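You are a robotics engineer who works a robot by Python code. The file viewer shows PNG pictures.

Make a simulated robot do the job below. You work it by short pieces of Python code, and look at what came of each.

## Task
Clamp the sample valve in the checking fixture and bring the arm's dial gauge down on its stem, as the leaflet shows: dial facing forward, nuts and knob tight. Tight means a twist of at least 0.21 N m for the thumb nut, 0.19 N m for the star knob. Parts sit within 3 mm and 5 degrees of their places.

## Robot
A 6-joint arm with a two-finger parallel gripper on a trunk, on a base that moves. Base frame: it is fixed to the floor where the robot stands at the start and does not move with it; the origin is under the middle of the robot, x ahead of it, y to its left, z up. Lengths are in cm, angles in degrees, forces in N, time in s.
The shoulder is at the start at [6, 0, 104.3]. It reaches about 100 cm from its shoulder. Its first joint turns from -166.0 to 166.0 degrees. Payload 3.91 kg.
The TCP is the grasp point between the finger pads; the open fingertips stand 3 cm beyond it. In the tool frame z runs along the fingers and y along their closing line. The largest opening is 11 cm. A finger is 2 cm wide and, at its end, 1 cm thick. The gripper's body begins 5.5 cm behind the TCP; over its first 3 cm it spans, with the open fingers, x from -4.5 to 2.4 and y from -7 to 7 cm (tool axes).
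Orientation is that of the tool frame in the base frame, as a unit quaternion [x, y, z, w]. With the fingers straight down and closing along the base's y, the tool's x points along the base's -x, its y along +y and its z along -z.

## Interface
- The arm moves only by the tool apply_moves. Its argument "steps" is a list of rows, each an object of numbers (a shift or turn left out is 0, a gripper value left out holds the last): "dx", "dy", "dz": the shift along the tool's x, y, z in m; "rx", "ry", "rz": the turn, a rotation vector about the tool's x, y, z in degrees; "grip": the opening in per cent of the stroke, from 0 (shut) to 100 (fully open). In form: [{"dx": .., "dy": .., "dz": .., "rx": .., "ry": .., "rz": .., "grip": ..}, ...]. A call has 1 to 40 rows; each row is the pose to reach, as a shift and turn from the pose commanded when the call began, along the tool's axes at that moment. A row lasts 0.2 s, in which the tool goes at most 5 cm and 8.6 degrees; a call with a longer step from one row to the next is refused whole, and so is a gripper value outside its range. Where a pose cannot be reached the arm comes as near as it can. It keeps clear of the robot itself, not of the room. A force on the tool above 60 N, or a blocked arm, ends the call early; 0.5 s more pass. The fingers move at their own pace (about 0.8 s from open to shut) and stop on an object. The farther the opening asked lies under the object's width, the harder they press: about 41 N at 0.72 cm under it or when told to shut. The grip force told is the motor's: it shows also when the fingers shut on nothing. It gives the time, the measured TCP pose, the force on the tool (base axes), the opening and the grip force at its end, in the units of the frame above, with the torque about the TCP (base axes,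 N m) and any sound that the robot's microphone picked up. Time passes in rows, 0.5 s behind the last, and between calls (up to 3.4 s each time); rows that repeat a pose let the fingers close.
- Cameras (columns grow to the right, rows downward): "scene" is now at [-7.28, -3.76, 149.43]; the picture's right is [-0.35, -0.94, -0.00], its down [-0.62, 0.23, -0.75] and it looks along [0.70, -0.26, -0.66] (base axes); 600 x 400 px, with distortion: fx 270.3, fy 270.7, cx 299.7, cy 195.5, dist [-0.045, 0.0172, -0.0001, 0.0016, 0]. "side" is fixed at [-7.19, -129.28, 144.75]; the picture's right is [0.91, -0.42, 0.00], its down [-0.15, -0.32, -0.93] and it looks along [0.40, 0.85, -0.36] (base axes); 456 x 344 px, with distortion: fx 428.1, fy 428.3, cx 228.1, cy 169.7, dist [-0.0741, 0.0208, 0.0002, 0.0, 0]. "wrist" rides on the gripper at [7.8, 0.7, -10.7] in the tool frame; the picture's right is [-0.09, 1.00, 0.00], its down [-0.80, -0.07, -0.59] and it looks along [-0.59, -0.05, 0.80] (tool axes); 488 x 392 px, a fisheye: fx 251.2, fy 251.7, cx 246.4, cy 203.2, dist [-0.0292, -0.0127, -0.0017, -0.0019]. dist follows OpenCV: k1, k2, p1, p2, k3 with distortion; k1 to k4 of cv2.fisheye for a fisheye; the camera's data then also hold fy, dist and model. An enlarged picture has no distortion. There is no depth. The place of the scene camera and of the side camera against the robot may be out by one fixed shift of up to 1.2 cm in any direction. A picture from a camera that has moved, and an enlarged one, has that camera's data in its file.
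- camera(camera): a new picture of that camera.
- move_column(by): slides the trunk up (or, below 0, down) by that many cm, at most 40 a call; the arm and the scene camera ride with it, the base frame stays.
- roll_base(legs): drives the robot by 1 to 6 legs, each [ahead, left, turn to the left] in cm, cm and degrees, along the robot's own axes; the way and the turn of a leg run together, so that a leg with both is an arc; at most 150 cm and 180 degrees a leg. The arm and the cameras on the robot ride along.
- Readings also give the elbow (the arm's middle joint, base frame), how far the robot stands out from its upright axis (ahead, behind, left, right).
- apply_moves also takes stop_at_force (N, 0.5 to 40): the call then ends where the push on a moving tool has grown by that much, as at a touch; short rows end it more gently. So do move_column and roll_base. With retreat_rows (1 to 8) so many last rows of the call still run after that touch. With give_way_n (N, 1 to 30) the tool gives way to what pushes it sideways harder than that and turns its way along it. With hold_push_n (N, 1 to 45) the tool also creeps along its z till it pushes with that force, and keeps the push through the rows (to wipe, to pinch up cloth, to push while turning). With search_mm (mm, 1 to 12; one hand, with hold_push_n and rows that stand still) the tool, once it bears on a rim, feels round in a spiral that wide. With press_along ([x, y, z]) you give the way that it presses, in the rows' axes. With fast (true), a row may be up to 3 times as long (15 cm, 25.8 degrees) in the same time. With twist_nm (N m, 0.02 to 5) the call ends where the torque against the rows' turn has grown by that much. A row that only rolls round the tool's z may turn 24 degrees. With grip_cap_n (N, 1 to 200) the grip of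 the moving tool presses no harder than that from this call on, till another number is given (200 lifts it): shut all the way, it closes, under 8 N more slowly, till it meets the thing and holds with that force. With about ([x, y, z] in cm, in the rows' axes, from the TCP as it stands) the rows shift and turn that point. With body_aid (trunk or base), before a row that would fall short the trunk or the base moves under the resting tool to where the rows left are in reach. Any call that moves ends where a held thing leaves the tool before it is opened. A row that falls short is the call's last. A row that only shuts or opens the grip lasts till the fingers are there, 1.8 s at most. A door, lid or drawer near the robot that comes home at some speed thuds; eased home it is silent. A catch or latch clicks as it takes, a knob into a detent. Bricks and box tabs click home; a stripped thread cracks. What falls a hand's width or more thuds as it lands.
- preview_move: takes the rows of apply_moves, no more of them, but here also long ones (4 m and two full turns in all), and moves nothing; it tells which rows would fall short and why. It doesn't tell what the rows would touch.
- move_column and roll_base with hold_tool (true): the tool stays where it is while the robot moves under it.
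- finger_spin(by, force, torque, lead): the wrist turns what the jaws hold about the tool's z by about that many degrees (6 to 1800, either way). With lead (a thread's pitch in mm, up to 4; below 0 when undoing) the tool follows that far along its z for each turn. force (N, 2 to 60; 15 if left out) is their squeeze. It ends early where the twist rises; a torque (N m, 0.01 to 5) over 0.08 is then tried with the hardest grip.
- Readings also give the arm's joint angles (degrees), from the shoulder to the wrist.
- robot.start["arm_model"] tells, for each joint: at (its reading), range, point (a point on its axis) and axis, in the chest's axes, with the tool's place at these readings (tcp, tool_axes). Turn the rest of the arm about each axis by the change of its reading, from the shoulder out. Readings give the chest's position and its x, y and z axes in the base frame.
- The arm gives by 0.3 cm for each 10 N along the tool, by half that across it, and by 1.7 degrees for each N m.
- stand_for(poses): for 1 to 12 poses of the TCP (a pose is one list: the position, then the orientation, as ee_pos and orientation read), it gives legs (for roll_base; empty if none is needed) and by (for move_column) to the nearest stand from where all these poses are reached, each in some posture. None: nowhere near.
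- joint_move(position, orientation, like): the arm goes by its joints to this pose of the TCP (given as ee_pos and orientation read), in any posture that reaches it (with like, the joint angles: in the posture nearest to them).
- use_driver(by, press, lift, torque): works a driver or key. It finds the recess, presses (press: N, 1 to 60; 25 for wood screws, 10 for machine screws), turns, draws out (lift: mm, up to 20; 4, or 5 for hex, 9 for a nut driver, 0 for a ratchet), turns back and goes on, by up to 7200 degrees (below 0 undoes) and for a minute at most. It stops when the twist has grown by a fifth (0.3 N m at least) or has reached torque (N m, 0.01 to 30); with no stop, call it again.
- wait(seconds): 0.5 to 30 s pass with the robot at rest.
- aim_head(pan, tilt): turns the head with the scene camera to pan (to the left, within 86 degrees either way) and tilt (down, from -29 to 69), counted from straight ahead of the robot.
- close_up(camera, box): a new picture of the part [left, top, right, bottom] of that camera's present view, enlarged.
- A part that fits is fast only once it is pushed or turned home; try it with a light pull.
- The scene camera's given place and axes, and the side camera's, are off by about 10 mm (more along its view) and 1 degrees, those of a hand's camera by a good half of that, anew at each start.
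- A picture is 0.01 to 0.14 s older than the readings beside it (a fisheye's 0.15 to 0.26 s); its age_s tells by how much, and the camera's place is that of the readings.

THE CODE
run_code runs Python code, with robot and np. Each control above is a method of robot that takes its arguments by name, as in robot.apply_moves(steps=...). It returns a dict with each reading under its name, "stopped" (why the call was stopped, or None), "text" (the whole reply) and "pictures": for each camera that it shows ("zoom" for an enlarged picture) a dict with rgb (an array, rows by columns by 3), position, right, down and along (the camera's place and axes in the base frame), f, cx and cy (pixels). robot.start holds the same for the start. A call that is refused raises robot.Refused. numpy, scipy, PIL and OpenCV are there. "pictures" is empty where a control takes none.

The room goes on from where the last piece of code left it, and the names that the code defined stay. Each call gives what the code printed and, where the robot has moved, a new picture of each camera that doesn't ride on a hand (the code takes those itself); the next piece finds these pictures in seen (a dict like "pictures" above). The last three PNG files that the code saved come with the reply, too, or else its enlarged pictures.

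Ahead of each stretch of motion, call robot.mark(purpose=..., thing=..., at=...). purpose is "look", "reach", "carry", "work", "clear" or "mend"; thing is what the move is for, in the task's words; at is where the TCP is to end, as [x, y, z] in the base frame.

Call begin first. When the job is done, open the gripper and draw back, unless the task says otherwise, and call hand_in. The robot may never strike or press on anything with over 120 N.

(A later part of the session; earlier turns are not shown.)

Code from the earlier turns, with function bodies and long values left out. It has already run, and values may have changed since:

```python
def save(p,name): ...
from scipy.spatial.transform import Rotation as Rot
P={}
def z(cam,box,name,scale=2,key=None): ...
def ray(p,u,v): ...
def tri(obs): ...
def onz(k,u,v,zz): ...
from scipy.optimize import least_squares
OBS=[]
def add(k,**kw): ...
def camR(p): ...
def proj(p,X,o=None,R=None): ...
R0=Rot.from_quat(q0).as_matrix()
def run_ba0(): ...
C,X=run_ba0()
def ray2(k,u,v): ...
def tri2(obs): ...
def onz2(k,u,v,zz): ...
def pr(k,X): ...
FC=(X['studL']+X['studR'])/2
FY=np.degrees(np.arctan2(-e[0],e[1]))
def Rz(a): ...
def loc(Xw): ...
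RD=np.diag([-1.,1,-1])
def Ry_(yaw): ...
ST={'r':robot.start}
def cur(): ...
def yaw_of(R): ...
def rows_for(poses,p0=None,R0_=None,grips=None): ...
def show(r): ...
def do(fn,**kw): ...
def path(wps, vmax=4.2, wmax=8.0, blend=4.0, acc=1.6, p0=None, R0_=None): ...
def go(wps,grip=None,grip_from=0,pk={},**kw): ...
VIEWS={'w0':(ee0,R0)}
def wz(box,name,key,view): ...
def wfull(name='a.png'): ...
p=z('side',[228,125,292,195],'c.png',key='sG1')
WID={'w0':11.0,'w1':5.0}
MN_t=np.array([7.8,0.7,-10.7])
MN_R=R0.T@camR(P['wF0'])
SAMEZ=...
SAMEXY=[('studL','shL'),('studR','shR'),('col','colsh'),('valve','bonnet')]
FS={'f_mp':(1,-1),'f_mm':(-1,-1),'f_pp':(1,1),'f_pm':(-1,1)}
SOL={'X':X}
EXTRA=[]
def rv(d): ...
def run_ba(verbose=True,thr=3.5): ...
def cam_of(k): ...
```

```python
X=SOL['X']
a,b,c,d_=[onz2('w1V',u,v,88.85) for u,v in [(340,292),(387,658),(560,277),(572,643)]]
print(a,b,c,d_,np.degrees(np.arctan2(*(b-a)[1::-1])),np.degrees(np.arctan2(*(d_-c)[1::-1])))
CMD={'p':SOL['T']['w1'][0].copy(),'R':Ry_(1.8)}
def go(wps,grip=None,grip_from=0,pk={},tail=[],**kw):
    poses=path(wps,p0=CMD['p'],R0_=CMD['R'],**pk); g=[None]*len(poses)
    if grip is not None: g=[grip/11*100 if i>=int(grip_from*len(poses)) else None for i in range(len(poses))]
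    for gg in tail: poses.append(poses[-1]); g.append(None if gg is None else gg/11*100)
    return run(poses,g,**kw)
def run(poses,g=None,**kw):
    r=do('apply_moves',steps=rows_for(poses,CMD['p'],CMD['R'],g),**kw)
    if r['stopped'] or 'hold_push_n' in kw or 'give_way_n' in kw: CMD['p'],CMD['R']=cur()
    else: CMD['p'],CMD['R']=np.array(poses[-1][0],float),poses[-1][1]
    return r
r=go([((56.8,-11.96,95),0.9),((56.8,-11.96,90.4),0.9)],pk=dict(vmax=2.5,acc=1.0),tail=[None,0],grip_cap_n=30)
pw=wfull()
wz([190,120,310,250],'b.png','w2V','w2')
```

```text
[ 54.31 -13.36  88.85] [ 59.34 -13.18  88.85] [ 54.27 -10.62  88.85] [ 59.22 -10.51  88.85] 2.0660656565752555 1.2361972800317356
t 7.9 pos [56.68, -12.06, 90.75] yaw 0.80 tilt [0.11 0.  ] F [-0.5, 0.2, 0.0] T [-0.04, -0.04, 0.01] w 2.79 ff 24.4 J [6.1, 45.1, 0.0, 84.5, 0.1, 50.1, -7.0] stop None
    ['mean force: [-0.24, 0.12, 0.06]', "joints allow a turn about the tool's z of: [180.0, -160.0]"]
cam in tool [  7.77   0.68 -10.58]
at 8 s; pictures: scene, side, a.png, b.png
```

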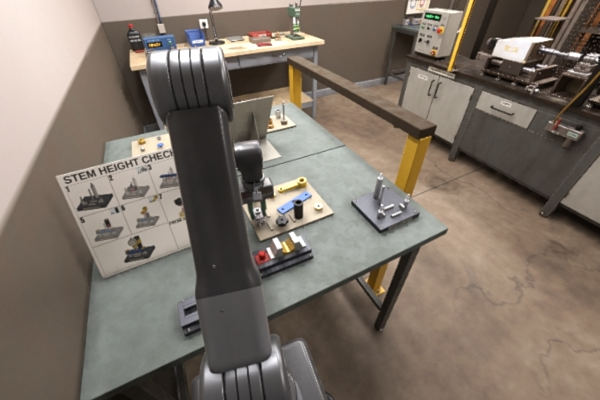

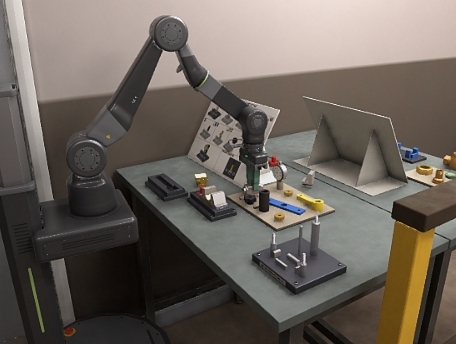

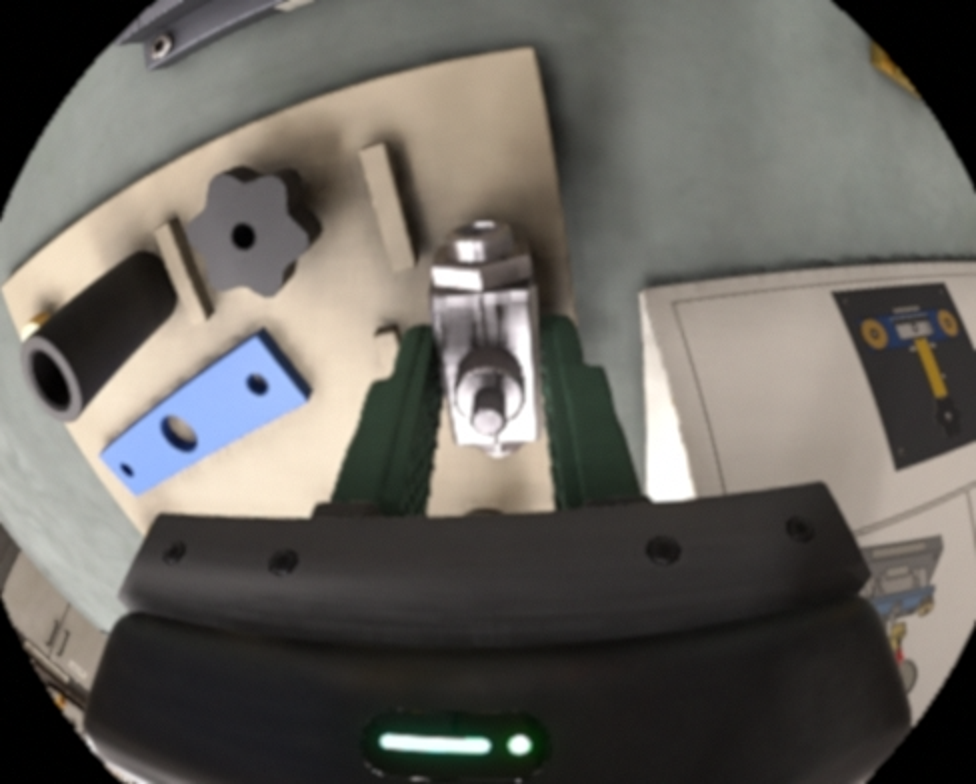

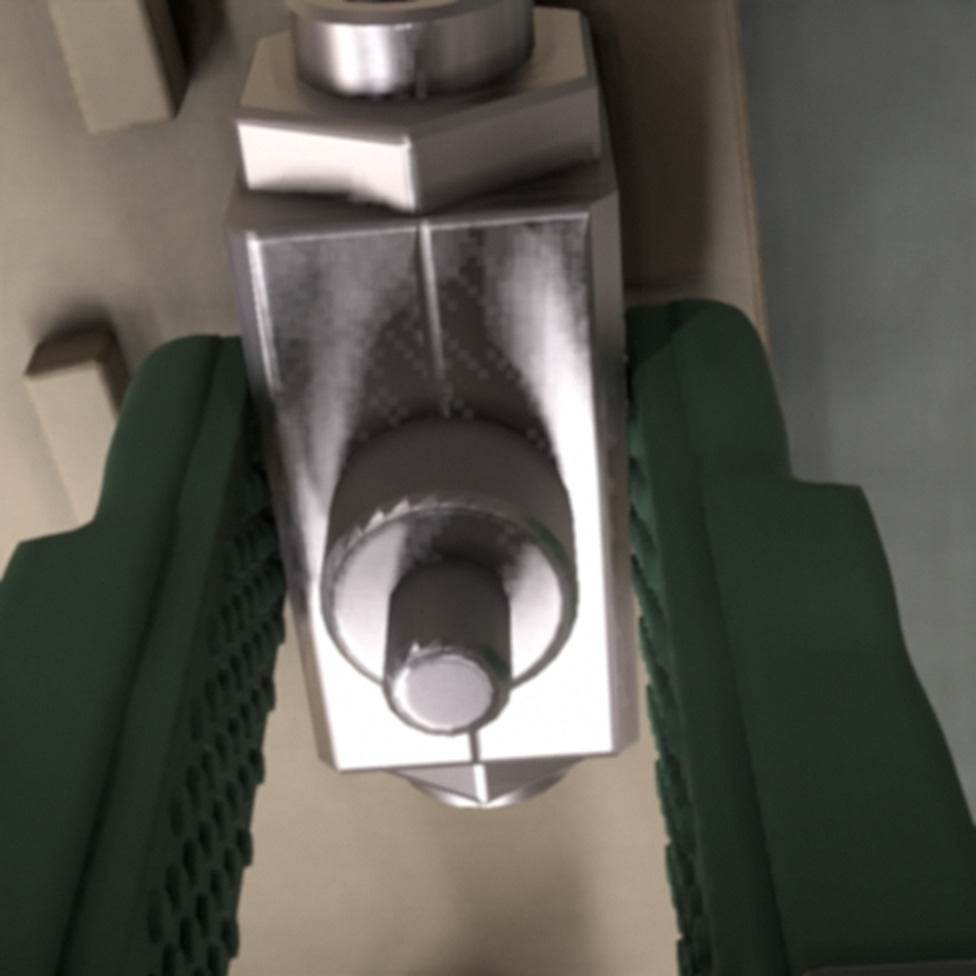

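```python
def tool_cam(): return SOL['M']
def fit_held(k,pts,x0,free=(0,1,2,5)):
    # pts: list of (model xyz in a z-up frame that is the tool frame turned by RD, (u,v))
    mt,mR=SOL['M']
    def res(x):
        y=np.array(x0,float); y[list(free)]=x
        Xs=np.array([p for p,_ in pts],float)@rv(y[3:]).T+y[:3]
        return (proj(P[k],Xs@RD,mt,mR)-np.array([q for _,q in pts])).ravel()
    s=least_squares(res,np.array(x0,float)[list(free)]); y=np.array(x0,float); y[list(free)]=s.x
    print('held',y,'res',s.fun); return y
hv=fit_held('w2V',[((0,0,2.14),(449,692)),((-2.465,0,0),(423,222)),((2.465,0,0),(476,762))],[0,0,-1.4,0,0,0])
robot.mark(purpose='carry',thing='sample valve',at=[43.3,-54.65,91.5])
print(robot.preview_move(steps=rows_for(path([((56.3,-12.5,102),0.9),((44,-48,103),-75),((43.3,-54.65,100),-83.2)],p0=CMD['p'],R0_=CMD['R']),CMD['p'],CMD['R']))['text'])
```

```text
held [ 0.08 -0.01 -1.66  0.    0.   -0.29] res [-0.06 -0.09  0.03  0.01  0.04  0.09]
every row is in reach
at 8 s; pictures: scene, side
```

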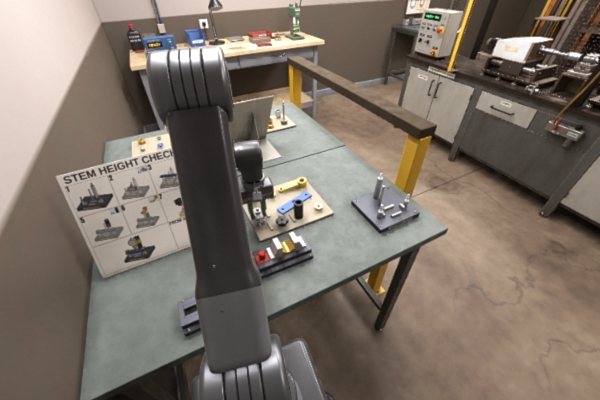

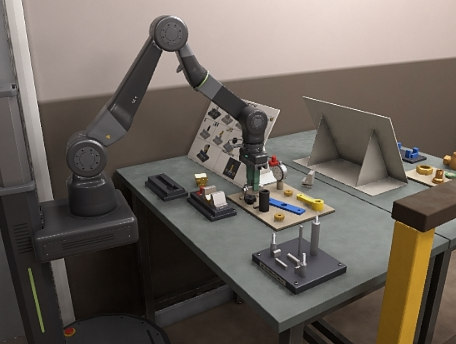

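```python
CMD['p']=np.array([56.72,-11.95,90.69])
r=go([((56.5,-12.2,102),0.9),((44,-48,103),-75),((43.3,-54.65,98.3),-83.0)],pk=dict(blend=6))
pw=wfull()
wz([110,60,260,260],'b.png','w3a','w3')
wz([240,60,420,260],'c.png','w3b','w3')
```

```text
t 11.8 pos [43.31, -54.83, 98.26] yaw -82.78 tilt [-0.26  0.23] F [-0.5, 0.8, -4.5] T [-0.03, -0.01, 0.01] w 2.79 ff 24.6 J [50.1, 54.9, 0.0, 50.1, 0.0, 75.2, 32.7] stop None
    ["joints allow a turn about the tool's z of: [140.0, -200.0]"]
cam in tool [  7.63   0.7  -10.65]
at 12 s; pictures: scene, side, a.png, b.png, c.png
```

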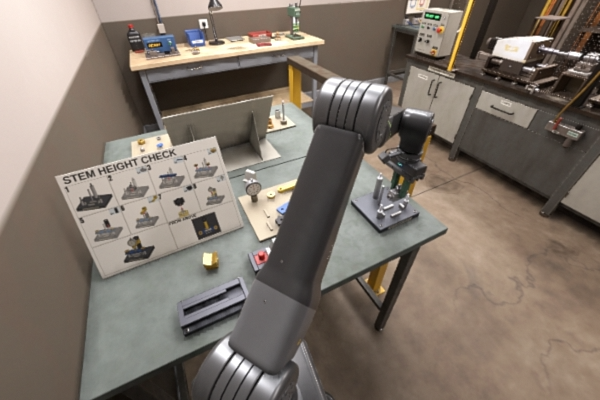

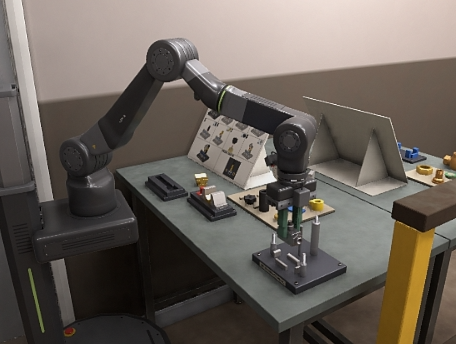

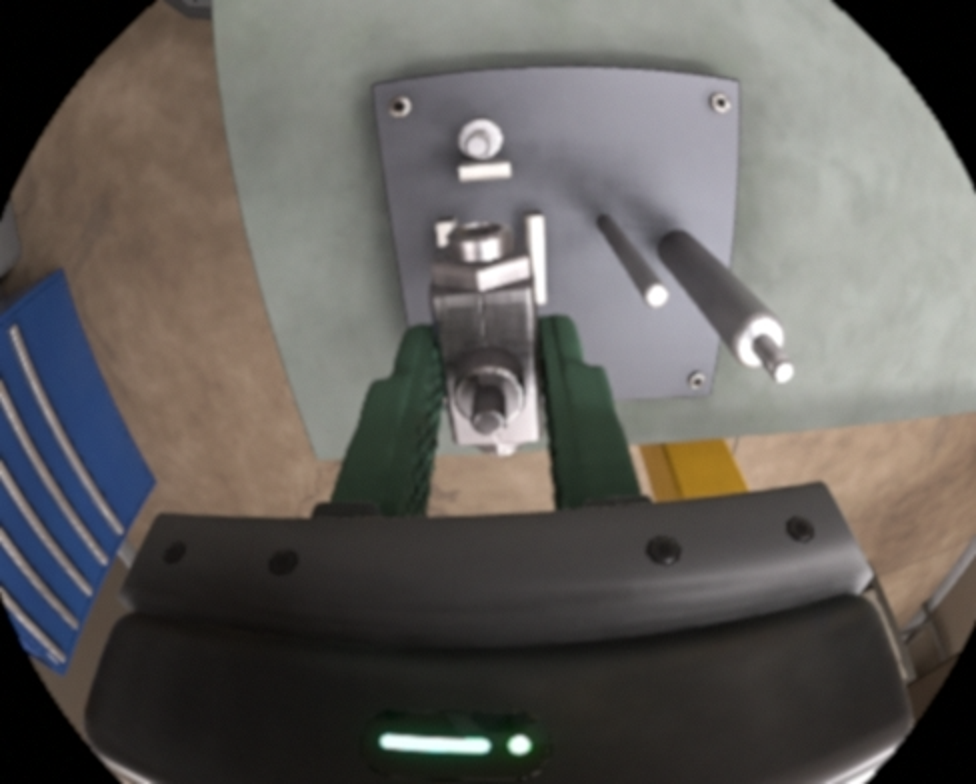

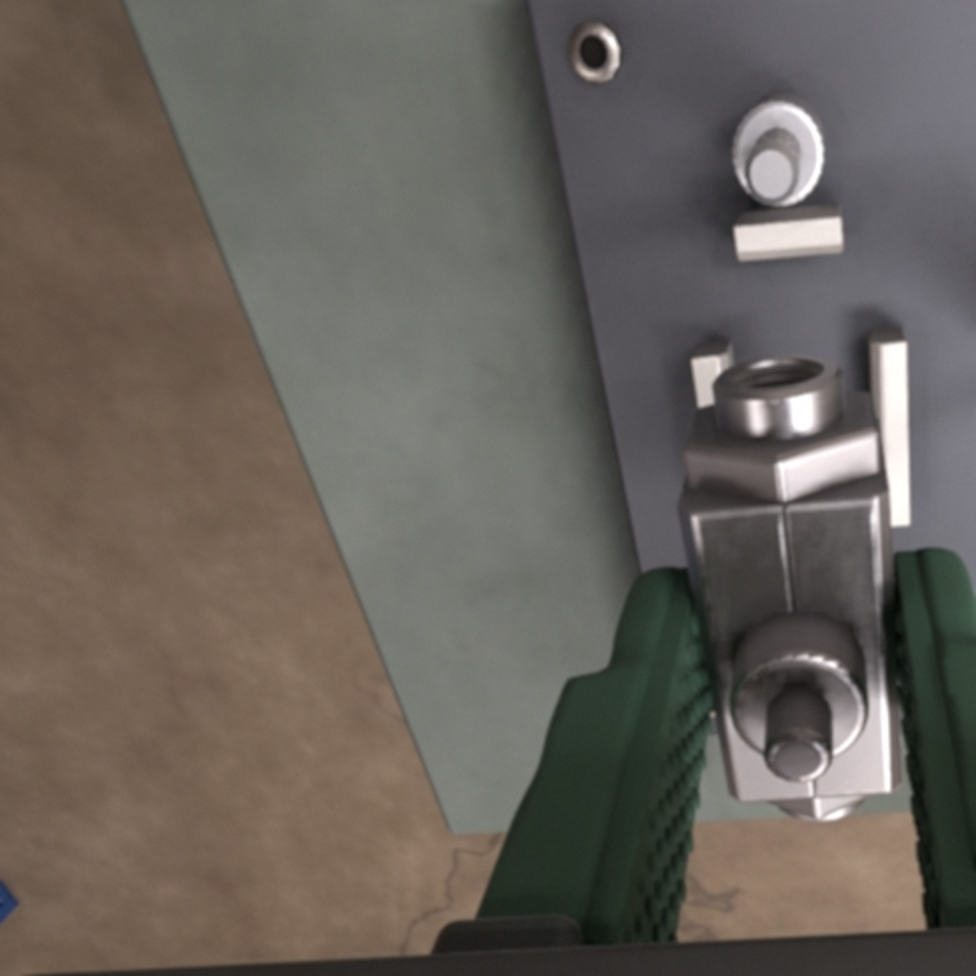

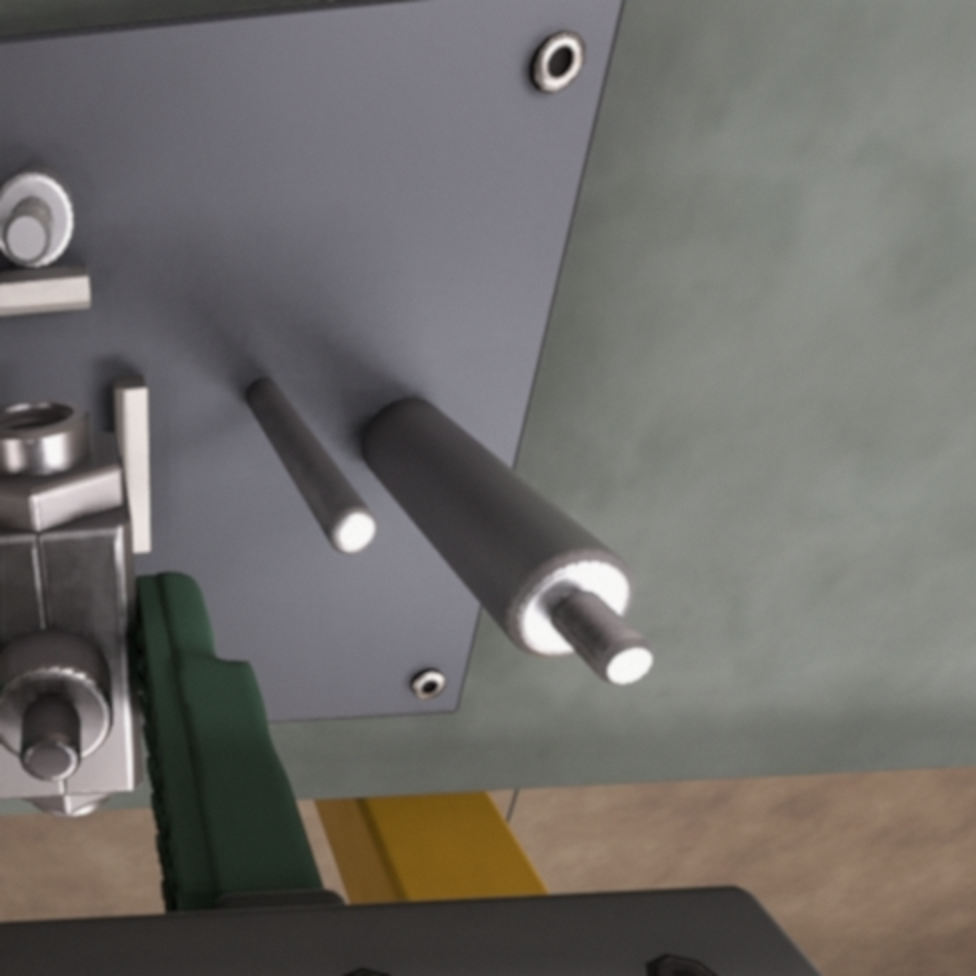

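```python
WID['w3']=2.79
add('w3a',FL=(594,51),studL=(771,173),shL=(778,154))
add('w3b',BL=(560,62),BR=(429,686),studL=(26,237),pin=(354,531),col=(629,665),colsh=(575,607),cBR=(457,710))
run_ba(verbose=False)
X=SOL['X']
def fixframe():
    global FC,FY
    X=SOL['X']; FC=(X['studL']+X['studR'])/2; FC[2]=X['cFL'][2]
    es=[X['studL']-X['studR'],X['FL']-X['FR'],X['BL']-X['BR']]; ys=[np.degrees(np.arctan2(-e[0],e[1])) for e in es]
    es=[X['BL']-X['FL'],X['BR']-X['FR'],X['col']-FC]; ys+=[np.degrees(np.arctan2(e[1],e[0])) for e in es]
    FY=float(np.mean(ys)); print('FC',FC,'FY',FY,np.array(ys))
fixframe()
def W(l): return FC+Rz(FY)@np.array(l,float)
for n in ['pin','col','colsh','studL','studR','shL','FL','FR','BL','BR']: print(n,loc(X[n]))
hv=fit_held('w3a',[((0,0,2.14),(797,759)),((-2.465,0,0),(783,507)),((2.465,0,0),(812,795))],[0,0,-1.4,0,0,0])
T=SOL['T']['w3']; print('valve in fixture',loc(T[0]+T[1]@RD@hv[:3]),yaw_of(T[1])+hv[5]+90-FY)
for u,v in [(735,226),(841,216),(738,262),(843,252)]: print(loc(onz2('w3a',u,v,FC[2]+1.75)))
for u,v in [(692,359),(728,353),(871,344),(907,340),(910,525)]: print(loc(onz2('w3a',u,v,FC[2]+1.25)))
```

```text
wF0 colsh [1.06 3.39]
w1V f_pm [2.49 5.88]
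cost 41.67371850945695 mount [-0.39  0.08  0.67  0.16 -0.31 -0.44] sd [0.04 0.03 0.06 0.11 0.11 0.09] finger [0.95 0.07]
w0 tcp [ 16.07 -31.38 124.19] yaw 0.02 tilt [-0.   -0.03] d [ 0.04 -0.08  0.01 -0.03  0.    0.02]
w1 tcp [ 57.05 -11.97  98.8 ] yaw 1.93 tilt [-0.01 -0.27] d [ 0.05 -0.1   0.   -0.04  0.01 -0.02]
w3 tcp [ 43.34 -54.82  98.18] yaw -82.81 tilt [-0.24  0.33] d [ 0.03  0.01 -0.08  0.1  -0.01 -0.03]
FC [ 43.3  -54.69  86.76] FY 6.797903421395333 [6.88 6.79 6.77 6.76 6.88 6.7 ]
pin [4.99 1.33 8.33]
col [ 8.51 -0.02 10.63]
colsh [ 8.52 -0.01  8.87]
studL [-0.01  5.61  5.86]
studR [ 0.01 -5.61  5.86]
shL [-0.01  5.6   3.26]
FL [-3.29  7.2   0.32]
FR [-3.29 -7.22  0.31]
BL [10.31  7.19  0.31]
BR [10.3  -7.2   0.31]
held [ 0.11 -0.04 -1.7   0.    0.   -0.23] res [-0.11 -0.92  0.04  0.13  0.09  1.01]
valve in fixture [-0.02 -0.23  9.72] 0.16032048740464688
[-0.97  4.39  1.75]
[0.99 4.4  1.75]
[-0.98  3.78  1.75]
[0.99 3.8  1.75]
[-2.18  1.97  1.25]
[-1.43  2.03  1.25]
[1.47 1.99 1.25]
[2.19 2.01 1.25]
[ 2.2  -2.    1.25]
at 12 s; pictures: none, as the robot has not moved
```

```python
CMD['p']=SOL['T']['w3'][0].copy()
def tcp_for(target,h,yaw):   # target: world place of the held thing's reference point; h: its place in the hand
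    return np.array(target)-Rz(yaw)@np.array(h[:3])
yv=FY-90+0.1
tgt=tcp_for(W([0,0,3.35+1.7]),hv,yv); print(tgt)
r=go([(tgt+[0,0,1.5],yv),(tgt,yv)],pk=dict(vmax=2.0,acc=.8))
wz([170,30,420,260],'a.png','w4a','w4')
p=z('side',[266,236,312,282],'b.png',key='s4'); p['view']='side'
```

```text
[ 43.33 -54.58  93.51]
t 13.9 pos [43.13, -54.41, 93.6] yaw -82.78 tilt [-0.26  0.23] F [0.2, -0.6, -3.4] T [-0.01, -0.01, -0.02] w 2.79 ff 24.6 J [50.0, 57.3, 0.0, 53.5, 0.0, 69.4, 32.8] stop None
    ["joints allow a turn about the tool's z of: [140.0, -200.0]"]
at 14 s; pictures: scene, side, a.png, b.png
```

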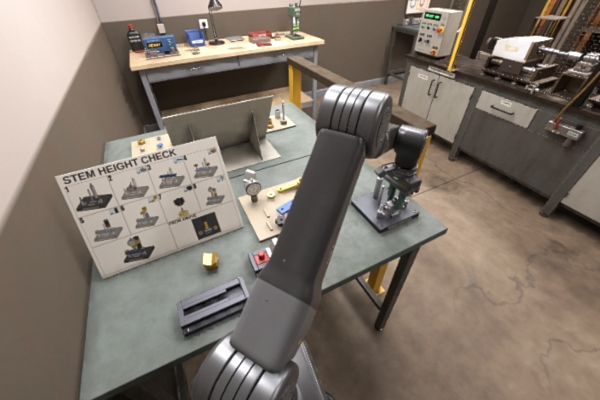

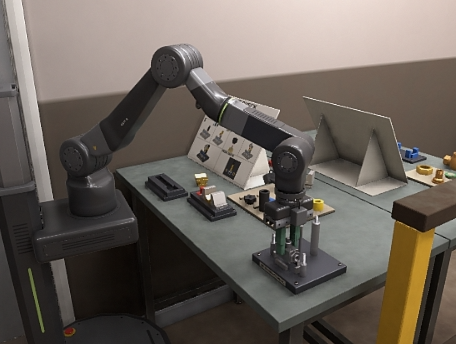

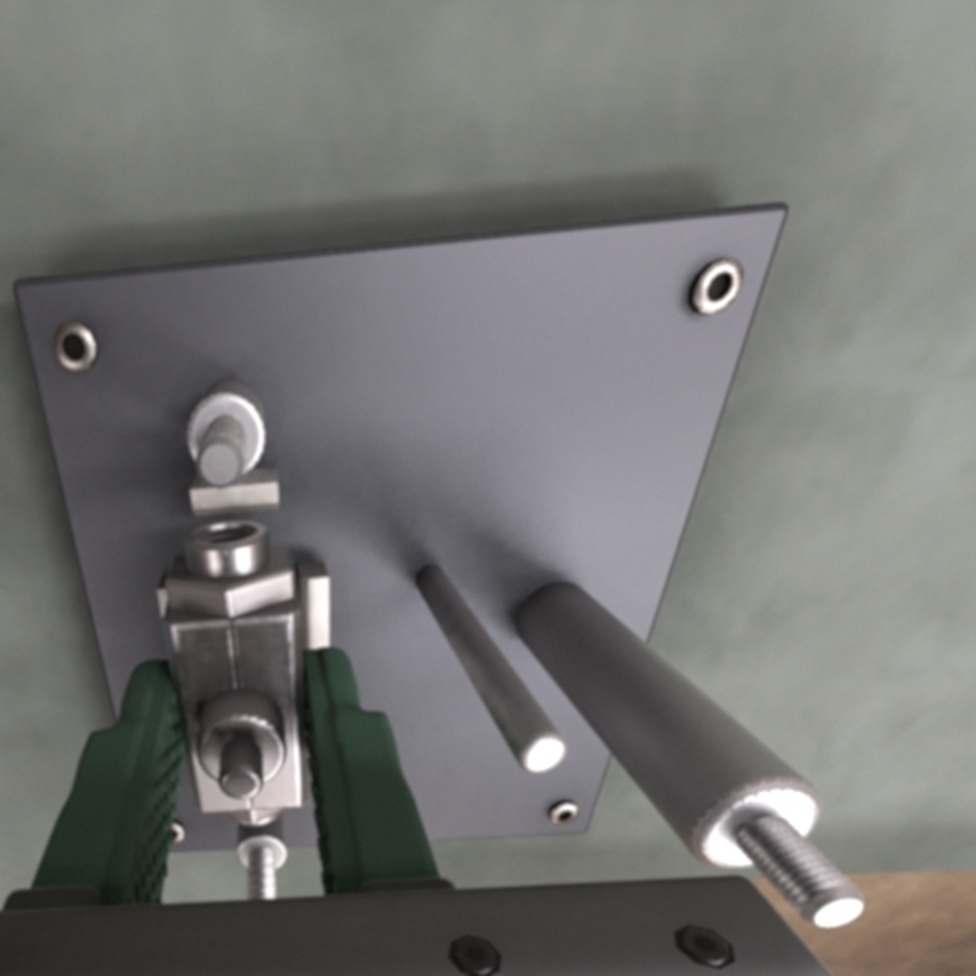

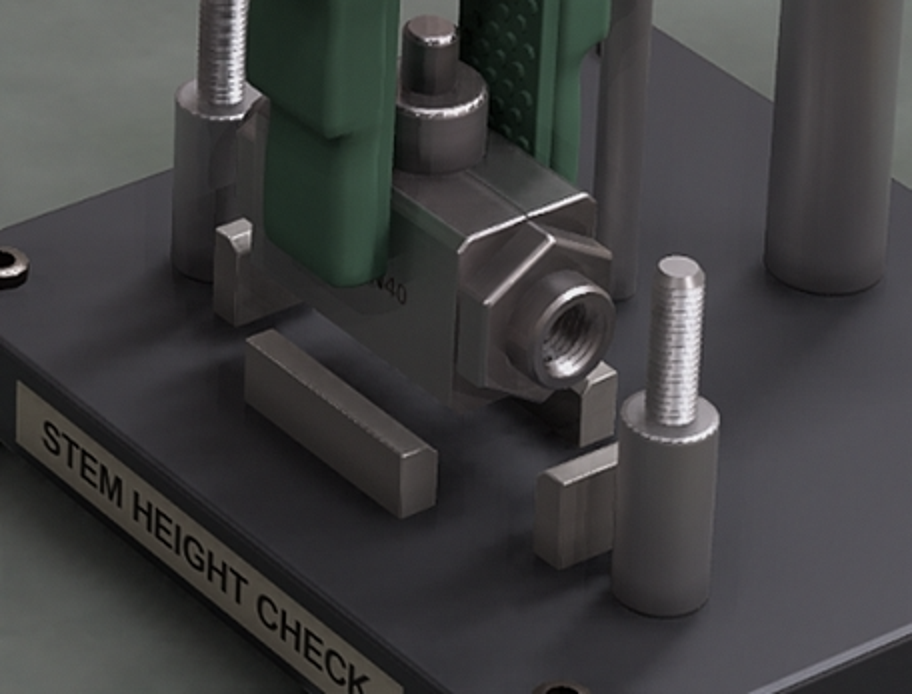

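```python
add('w4a',FL=(74,346),BL=(719,286),BR=(565,813),studL=(220,463),shL=(226,433),pin=(544,753),col=(838,912),cFL=(18,286),cBL=(785,208),cBR=(584,831),shR=(262,852))
add('s4',studR=(678,266),shR=(670,413))
run_ba(verbose=False); fixframe()
hv2=fit_held('w4a',[((0,0,2.14),(240,782)),((-2.465,0,0),(230,622)),((2.465,0,0),(251,808))],[0,0,-1.4,0,0,0])
T=SOL['T']['w4']; print('valve in fixture',loc(T[0]+T[1]@RD@hv[:3]),yaw_of(T[1])+hv[5]+90-FY)
print(pr('s4',T[0]+T[1]@RD@(hv[:3]+[0,0,2.14])),pr('s4',T[0]+T[1]@RD@(hv[:3]+[2.465,0,0])))
```

```text
wF0 colsh [0.83 3.77]
sfing f_pp [3.93 0.52]
w1V f_pm [2.41 5.85]
cost 52.57856807806169 mount [-0.41  0.09  0.67  0.2  -0.33 -0.44] sd [0.04 0.03 0.06 0.1  0.11 0.08] finger [0.95 0.07]
w0 tcp [ 16.07 -31.36 124.2 ] yaw 0.02 tilt [ 0.02 -0.02] d [ 0.04 -0.06  0.02 -0.02 -0.02  0.02]
w1 tcp [ 57.05 -11.98  98.8 ] yaw 1.93 tilt [-0.01 -0.26] d [ 0.05 -0.11 -0.   -0.03  0.01 -0.02]
w3 tcp [ 43.31 -54.81  98.23] yaw -82.83 tilt [-0.26  0.35] d [-0.    0.02 -0.03  0.12  0.   -0.05]
w4 tcp [ 43.16 -54.47  93.49] yaw -82.78 tilt [-0.24  0.31] d [ 0.03 -0.06 -0.11  0.09 -0.02  0.  ]
FC [ 43.27 -54.67  86.75] FY 6.773827403026272 [6.89 6.81 6.73 6.74 6.85 6.61]
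held [ 0.21 -0.04 -1.87  0.    0.    0.37] res [ 0.1   0.65 -0.04 -0.09 -0.08 -0.7 ]
valve in fixture [-0.13  0.12  5.04] 0.21293819878735842
[[433.28  33.31]] [[529.2  221.35]]
at 14 s; pictures: none, as the robot has not moved
```

```python
CMD['p']=SOL['T']['w4'][0].copy()
tgt=tcp_for(W([-0.02,0,3.35]),hv,yv); print(tgt)
poses=[(tgt+[0,0,h],Ry_(yv)) for h in [1.55,1.35,1.1,.8,.5,.25,0.05,-.1,-.25]]
r=run(poses,stop_at_force=8)
wz([170,30,420,260],'a.png','w5a','w5')
p=z('side',[266,236,312,282],'b.png',key='s5'); p['view']='side'
```

```text
[ 43.28 -54.57  91.8 ]
t 16.1 pos [43.29, -54.6, 91.71] yaw -83.35 tilt [0.24 0.09] F [0.2, -0.7, -3.2] T [-0.05, 0.01, -0.01] w 2.79 ff 24.5 J [50.0, 58.7, 0.0, 53.9, 0.1, 67.2, 33.3] stop None
    ["joints allow a turn about the tool's z of: [140.0, -200.0]"]
at 16 s; pictures: scene, side, a.png, b.png
```

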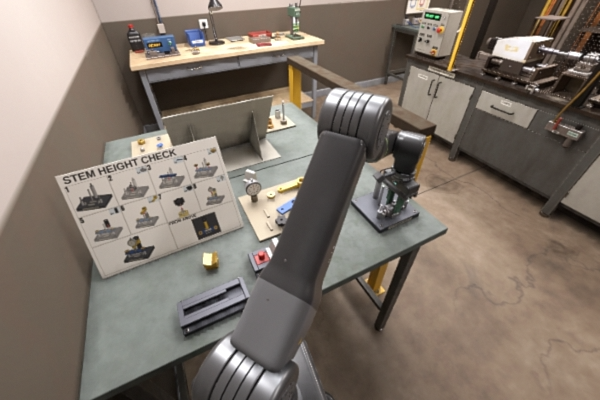

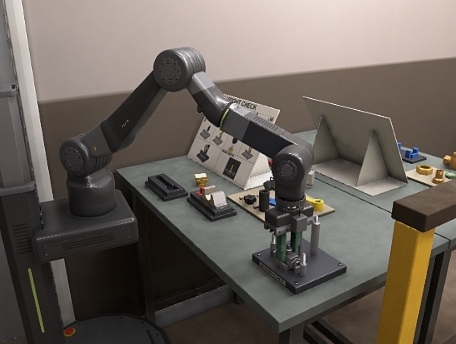

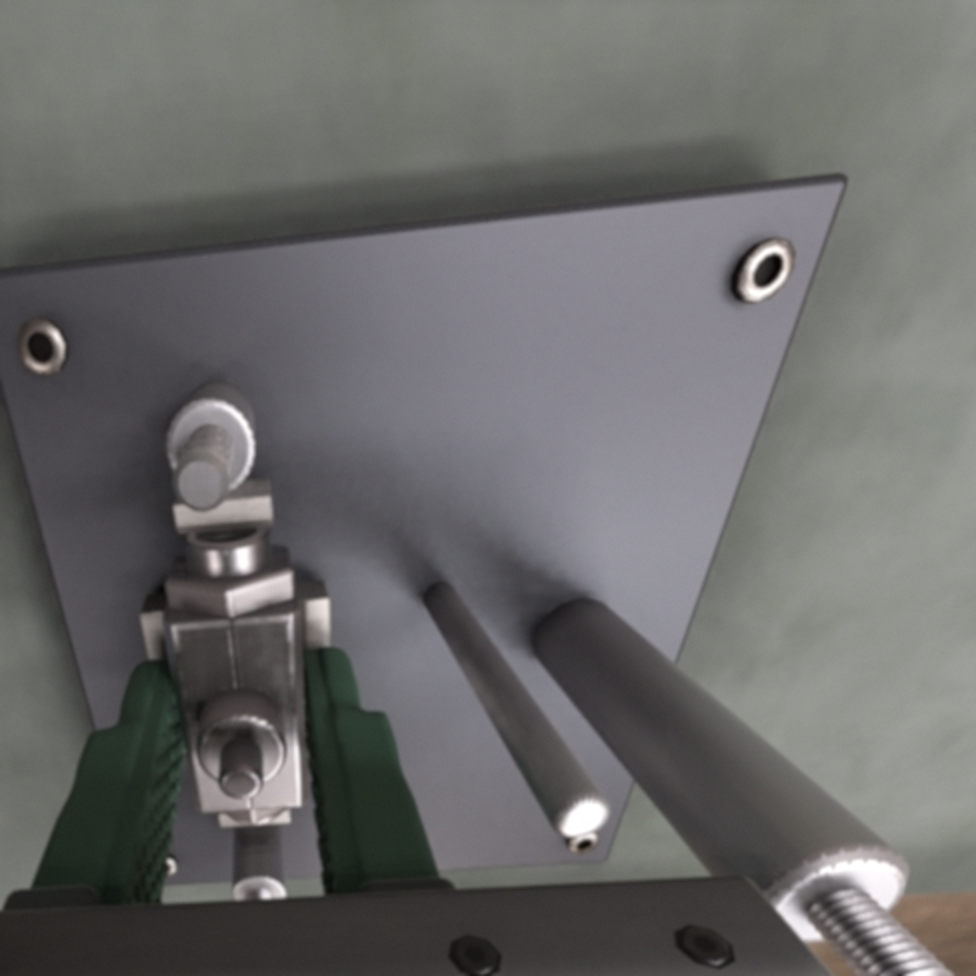

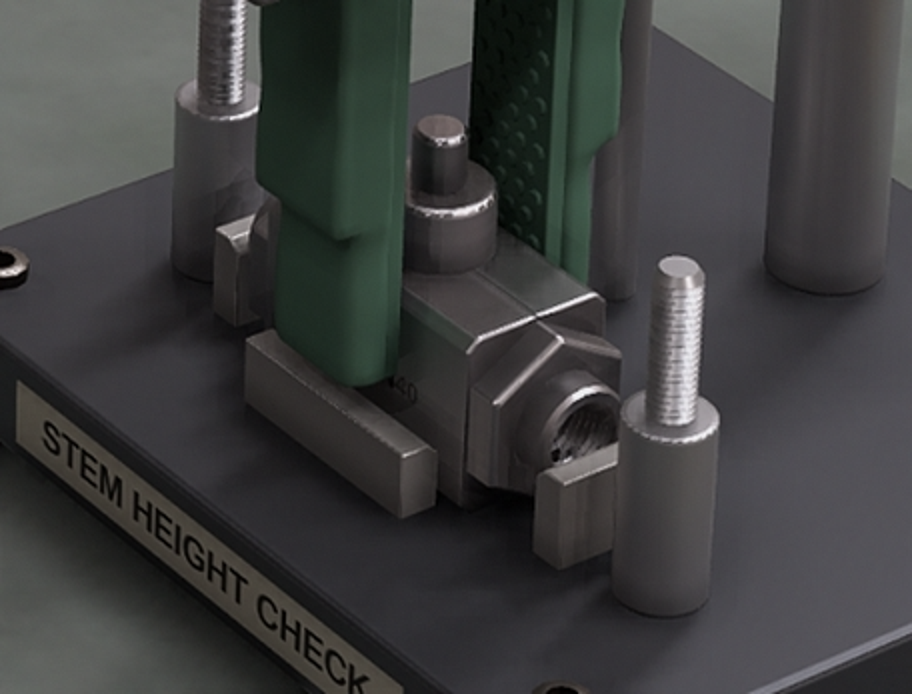

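```python
add('w5a',FL=(40,346),BL=(768,269),studL=(201,483),shL=(211,444),pin=(584,817),cBL=(844,180),cBR=(607,861))
run_ba(verbose=False); fixframe()
T=SOL['T']['w5']; print('valve in fixture',loc(T[0]+T[1]@RD@hv[:3]),yaw_of(T[1])+hv[5]+90-FY, CMD['p'])
print(pr('s5',T[0]+T[1]@RD@(hv[:3]+[0,0,2.14])),pr('s5',T[0]+T[1]@RD@(hv[:3]+[2.465,0,0])))
X=SOL['X']
for n in ['barL','barC','barR','sleeve','nutA','nutB','knob','armbig','armsm','tFL']: print(n,X[n])
cs=[onz2('w1B',u,v,X['barC'][2]) for u,v in [(333,856),(432,947),(856,738),(772,615)]]; print(cs,[np.linalg.norm(cs[i]-cs[i-1]) for i in range(4)])
print('hole',np.linalg.norm(onz2('w1B',743,703,86.6)-onz2('w1B',785,707,86.6)))
print('sleeve', np.linalg.norm(onz2('cT',675,369,92.25)-onz2('cT',760,369,92.25)))
```

```text
wF0 colsh [0.8  3.77]
sfing f_pp [4.05 0.53]
w1V f_pm [2.46 5.86]
cost 56.67339637983411 mount [-0.41  0.09  0.67  0.22 -0.35 -0.44] sd [0.04 0.03 0.06 0.1  0.1  0.08] finger [0.95 0.07]
w1 tcp [ 57.05 -11.99  98.78] yaw 1.93 tilt [-0.   -0.26] d [ 0.05 -0.12 -0.02 -0.03  0.01 -0.02]
w3 tcp [ 43.3  -54.84  98.22] yaw -82.83 tilt [-0.25  0.33] d [-0.01 -0.01 -0.04  0.1  -0.01 -0.05]
w4 tcp [ 43.16 -54.5   93.47] yaw -82.79 tilt [-0.24  0.28] d [ 0.03 -0.09 -0.13  0.05 -0.01 -0.01]
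w5 tcp [ 43.29 -54.6   91.68] yaw -83.30 tilt [0.19 0.12] d [ 0.    0.   -0.03  0.03  0.05  0.05]
FC [ 43.27 -54.71  86.73] FY 6.768313512372007 [6.88 6.82 6.71 6.74 6.85 6.6 ]
valve in fixture [0.01 0.   3.25] -0.3022883006568442 [ 43.28 -54.57  91.55]
[[439.12 132.89]] [[534.52 320.64]]
barL [ 58.07 -20.79  86.65]
barC [ 60.21 -25.92  86.65]
barR [ 62.43 -31.08  86.65]
sleeve [ 53.67 -25.02  92.27]
nutA [ 54.6  -32.61  87.34]
nutB [ 66.3  -19.07  87.34]
knob [ 52.15 -18.72  88.08]
armbig [ 68.77 -31.74  88.53]
armsm [ 68.21 -23.3   87.25]
tFL [ 47.92 -10.25  85.73]
[array([ 61.5 , -32.89,  86.65]), array([ 64.38, -31.67,  86.65]), array([ 58.95, -18.85,  86.65]), array([ 56.05, -20.05,  86.65])] [np.float64(13.942360984607586), np.float64(3.1290160728315723), np.float64(13.931259413898157), np.float64(3.144169553888508)]
hole 0.9537041527700705
sleeve 3.14281398342763
at 16 s; pictures: none, as the robot has not moved
```

```python
def pc(x): return None if x is None else x/11*100
def seq(parts,**kw):
    # parts: ('rows',[(pos,R)],grip) or ('path',wps,grip,pk,grip_from)
    poses=[];g=[];p,R=CMD['p'],CMD['R']
    for pt in parts:
        if pt[0]=='grip': poses.append((p,R)); g.append(pc(pt[1])); continue
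        if pt[0]=='rows': ps=[(np.array(a,float),b if np.ndim(b)==2 else Ry_(b)) for a,b in pt[1]]; gf=0
        else: ps=path(pt[1],p0=p,R0_=R,**(pt[3] if len(pt)>3 else {})); gf=pt[4] if len(pt)>4 else 0
        gg=pt[2] if len(pt)>2 else None
        poses+=ps; g+=[pc(gg) if i>=int(gf*len(ps)) else None for i in range(len(ps))]; p,R=ps[-1]
    return run(poses,g,**kw)
X=SOL['X']; BC=(X['barL']+X['barR'])/2; e=X['barL']-X['barR']; yb=np.degrees(np.arctan2(-e[0],e[1]))-90; print(BC,yb)
robot.mark(purpose='clear',thing='sample valve',at=[43.3,-54.6,101])
p=CMD['p']-[0,0,.08]
seq([('rows',[(p,yv)]),('grip',4.4)])
robot.mark(purpose='reach',thing='clamp bar',at=[BC[0],BC[1],88.9])
r=go([((43.3,-54.6,103),yv),((BC[0]-1,BC[1]-2,102),yb),((BC[0],BC[1],93),yb),((BC[0],BC[1],91),yb)],pk=dict(blend=5,acc=1.3),grip=4.8,grip_from=.4)
wfull()
wz([150,40,350,260],'b.png','w6a','w6')
p=z('side',[266,236,312,282],'c.png',key='s6'); p['view']='side'
```

```text
[ 60.25 -25.94  86.65] -67.03612191191542
t 17.0 pos [43.38, -54.46, 91.6] yaw -83.35 tilt [0.15 0.17] F [0.7, -0.4, 0.4] T [-0.02, -0.03, 0.0] w 4.36 ff 0.0 J [49.9, 58.9, 0.0, 53.9, 0.1, 67.1, 33.3] stop None
    ["joints allow a turn about the tool's z of: [140.0, -200.0]"]
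t 20.7 pos [60.16, -25.81, 91.27] yaw -67.00 tilt [-0.35  0.09] F [-0.4, -0.1, 0.7] T [-0.01, -0.02, 0.01] w 4.78 ff 0.1 J [19.3, 52.6, 0.0, 67.9, -0.1, 59.6, 47.6] stop None
    ["joints allow a turn about the tool's z of: [120.0, -220.0]"]
cam in tool [  7.58   0.62 -10.5 ]
at 21 s; pictures: scene, side, a.png, b.png, c.png
```

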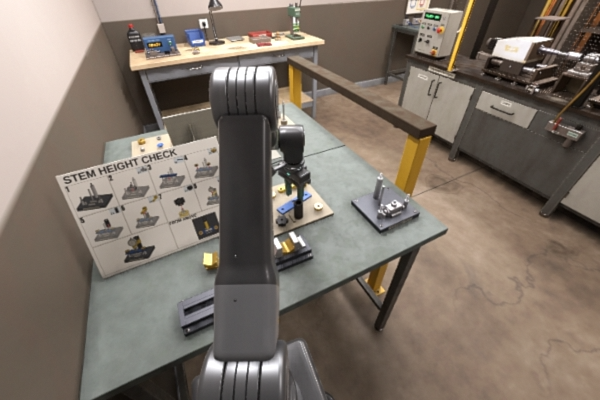

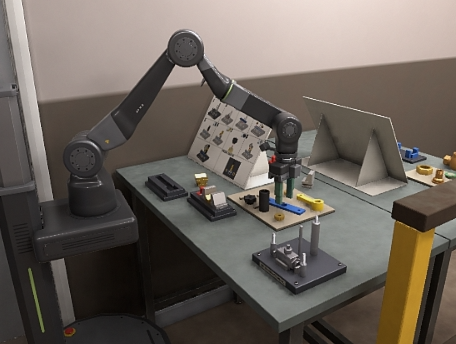

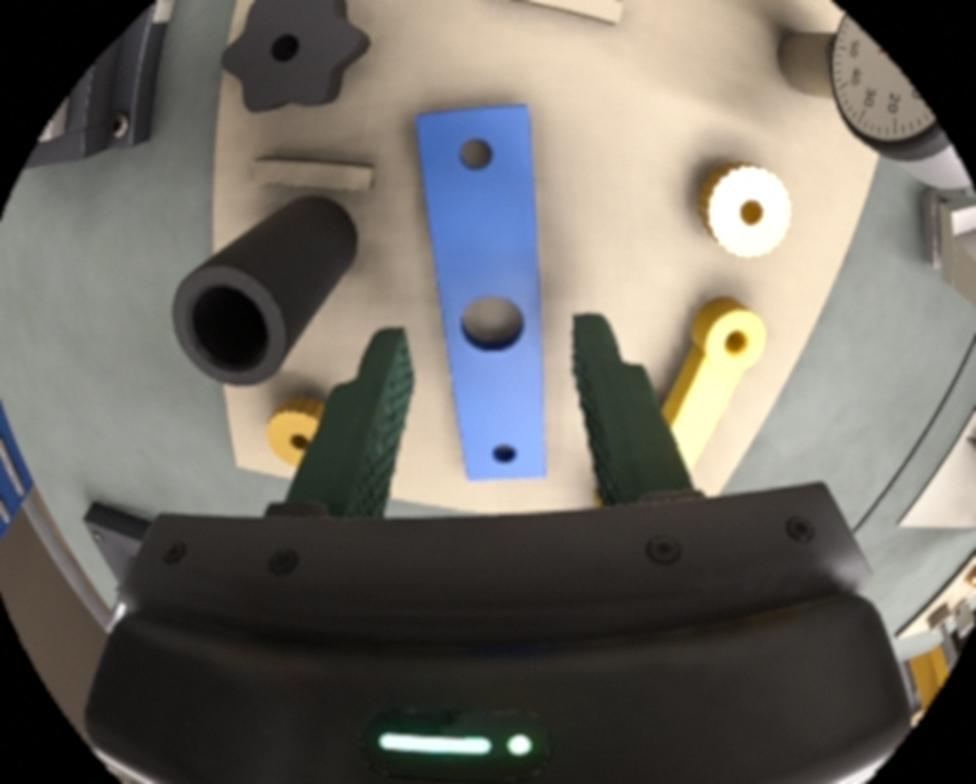

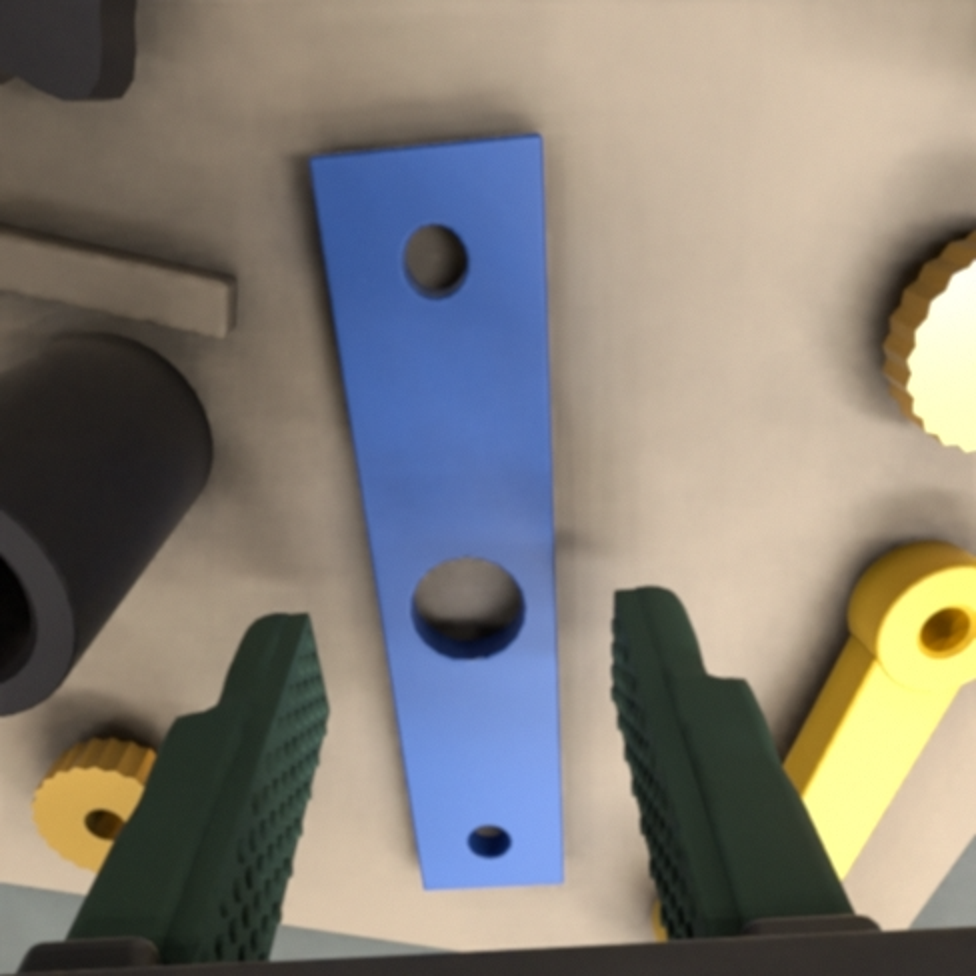

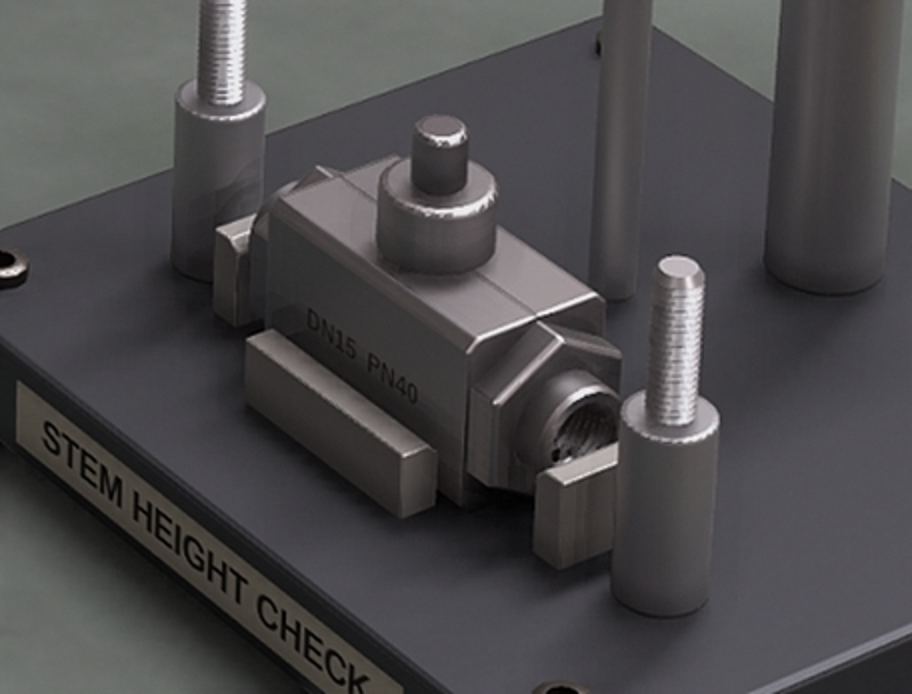

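```python
wz([320,55,440,215],'a.png','w6b','w6')
wz([70,0,200,210],'b.png','w6c','w6')
wz([340,0,488,130],'c.png','w6d','w6')
```

```text
at 21 s; pictures: a.png, b.png, c.png
```

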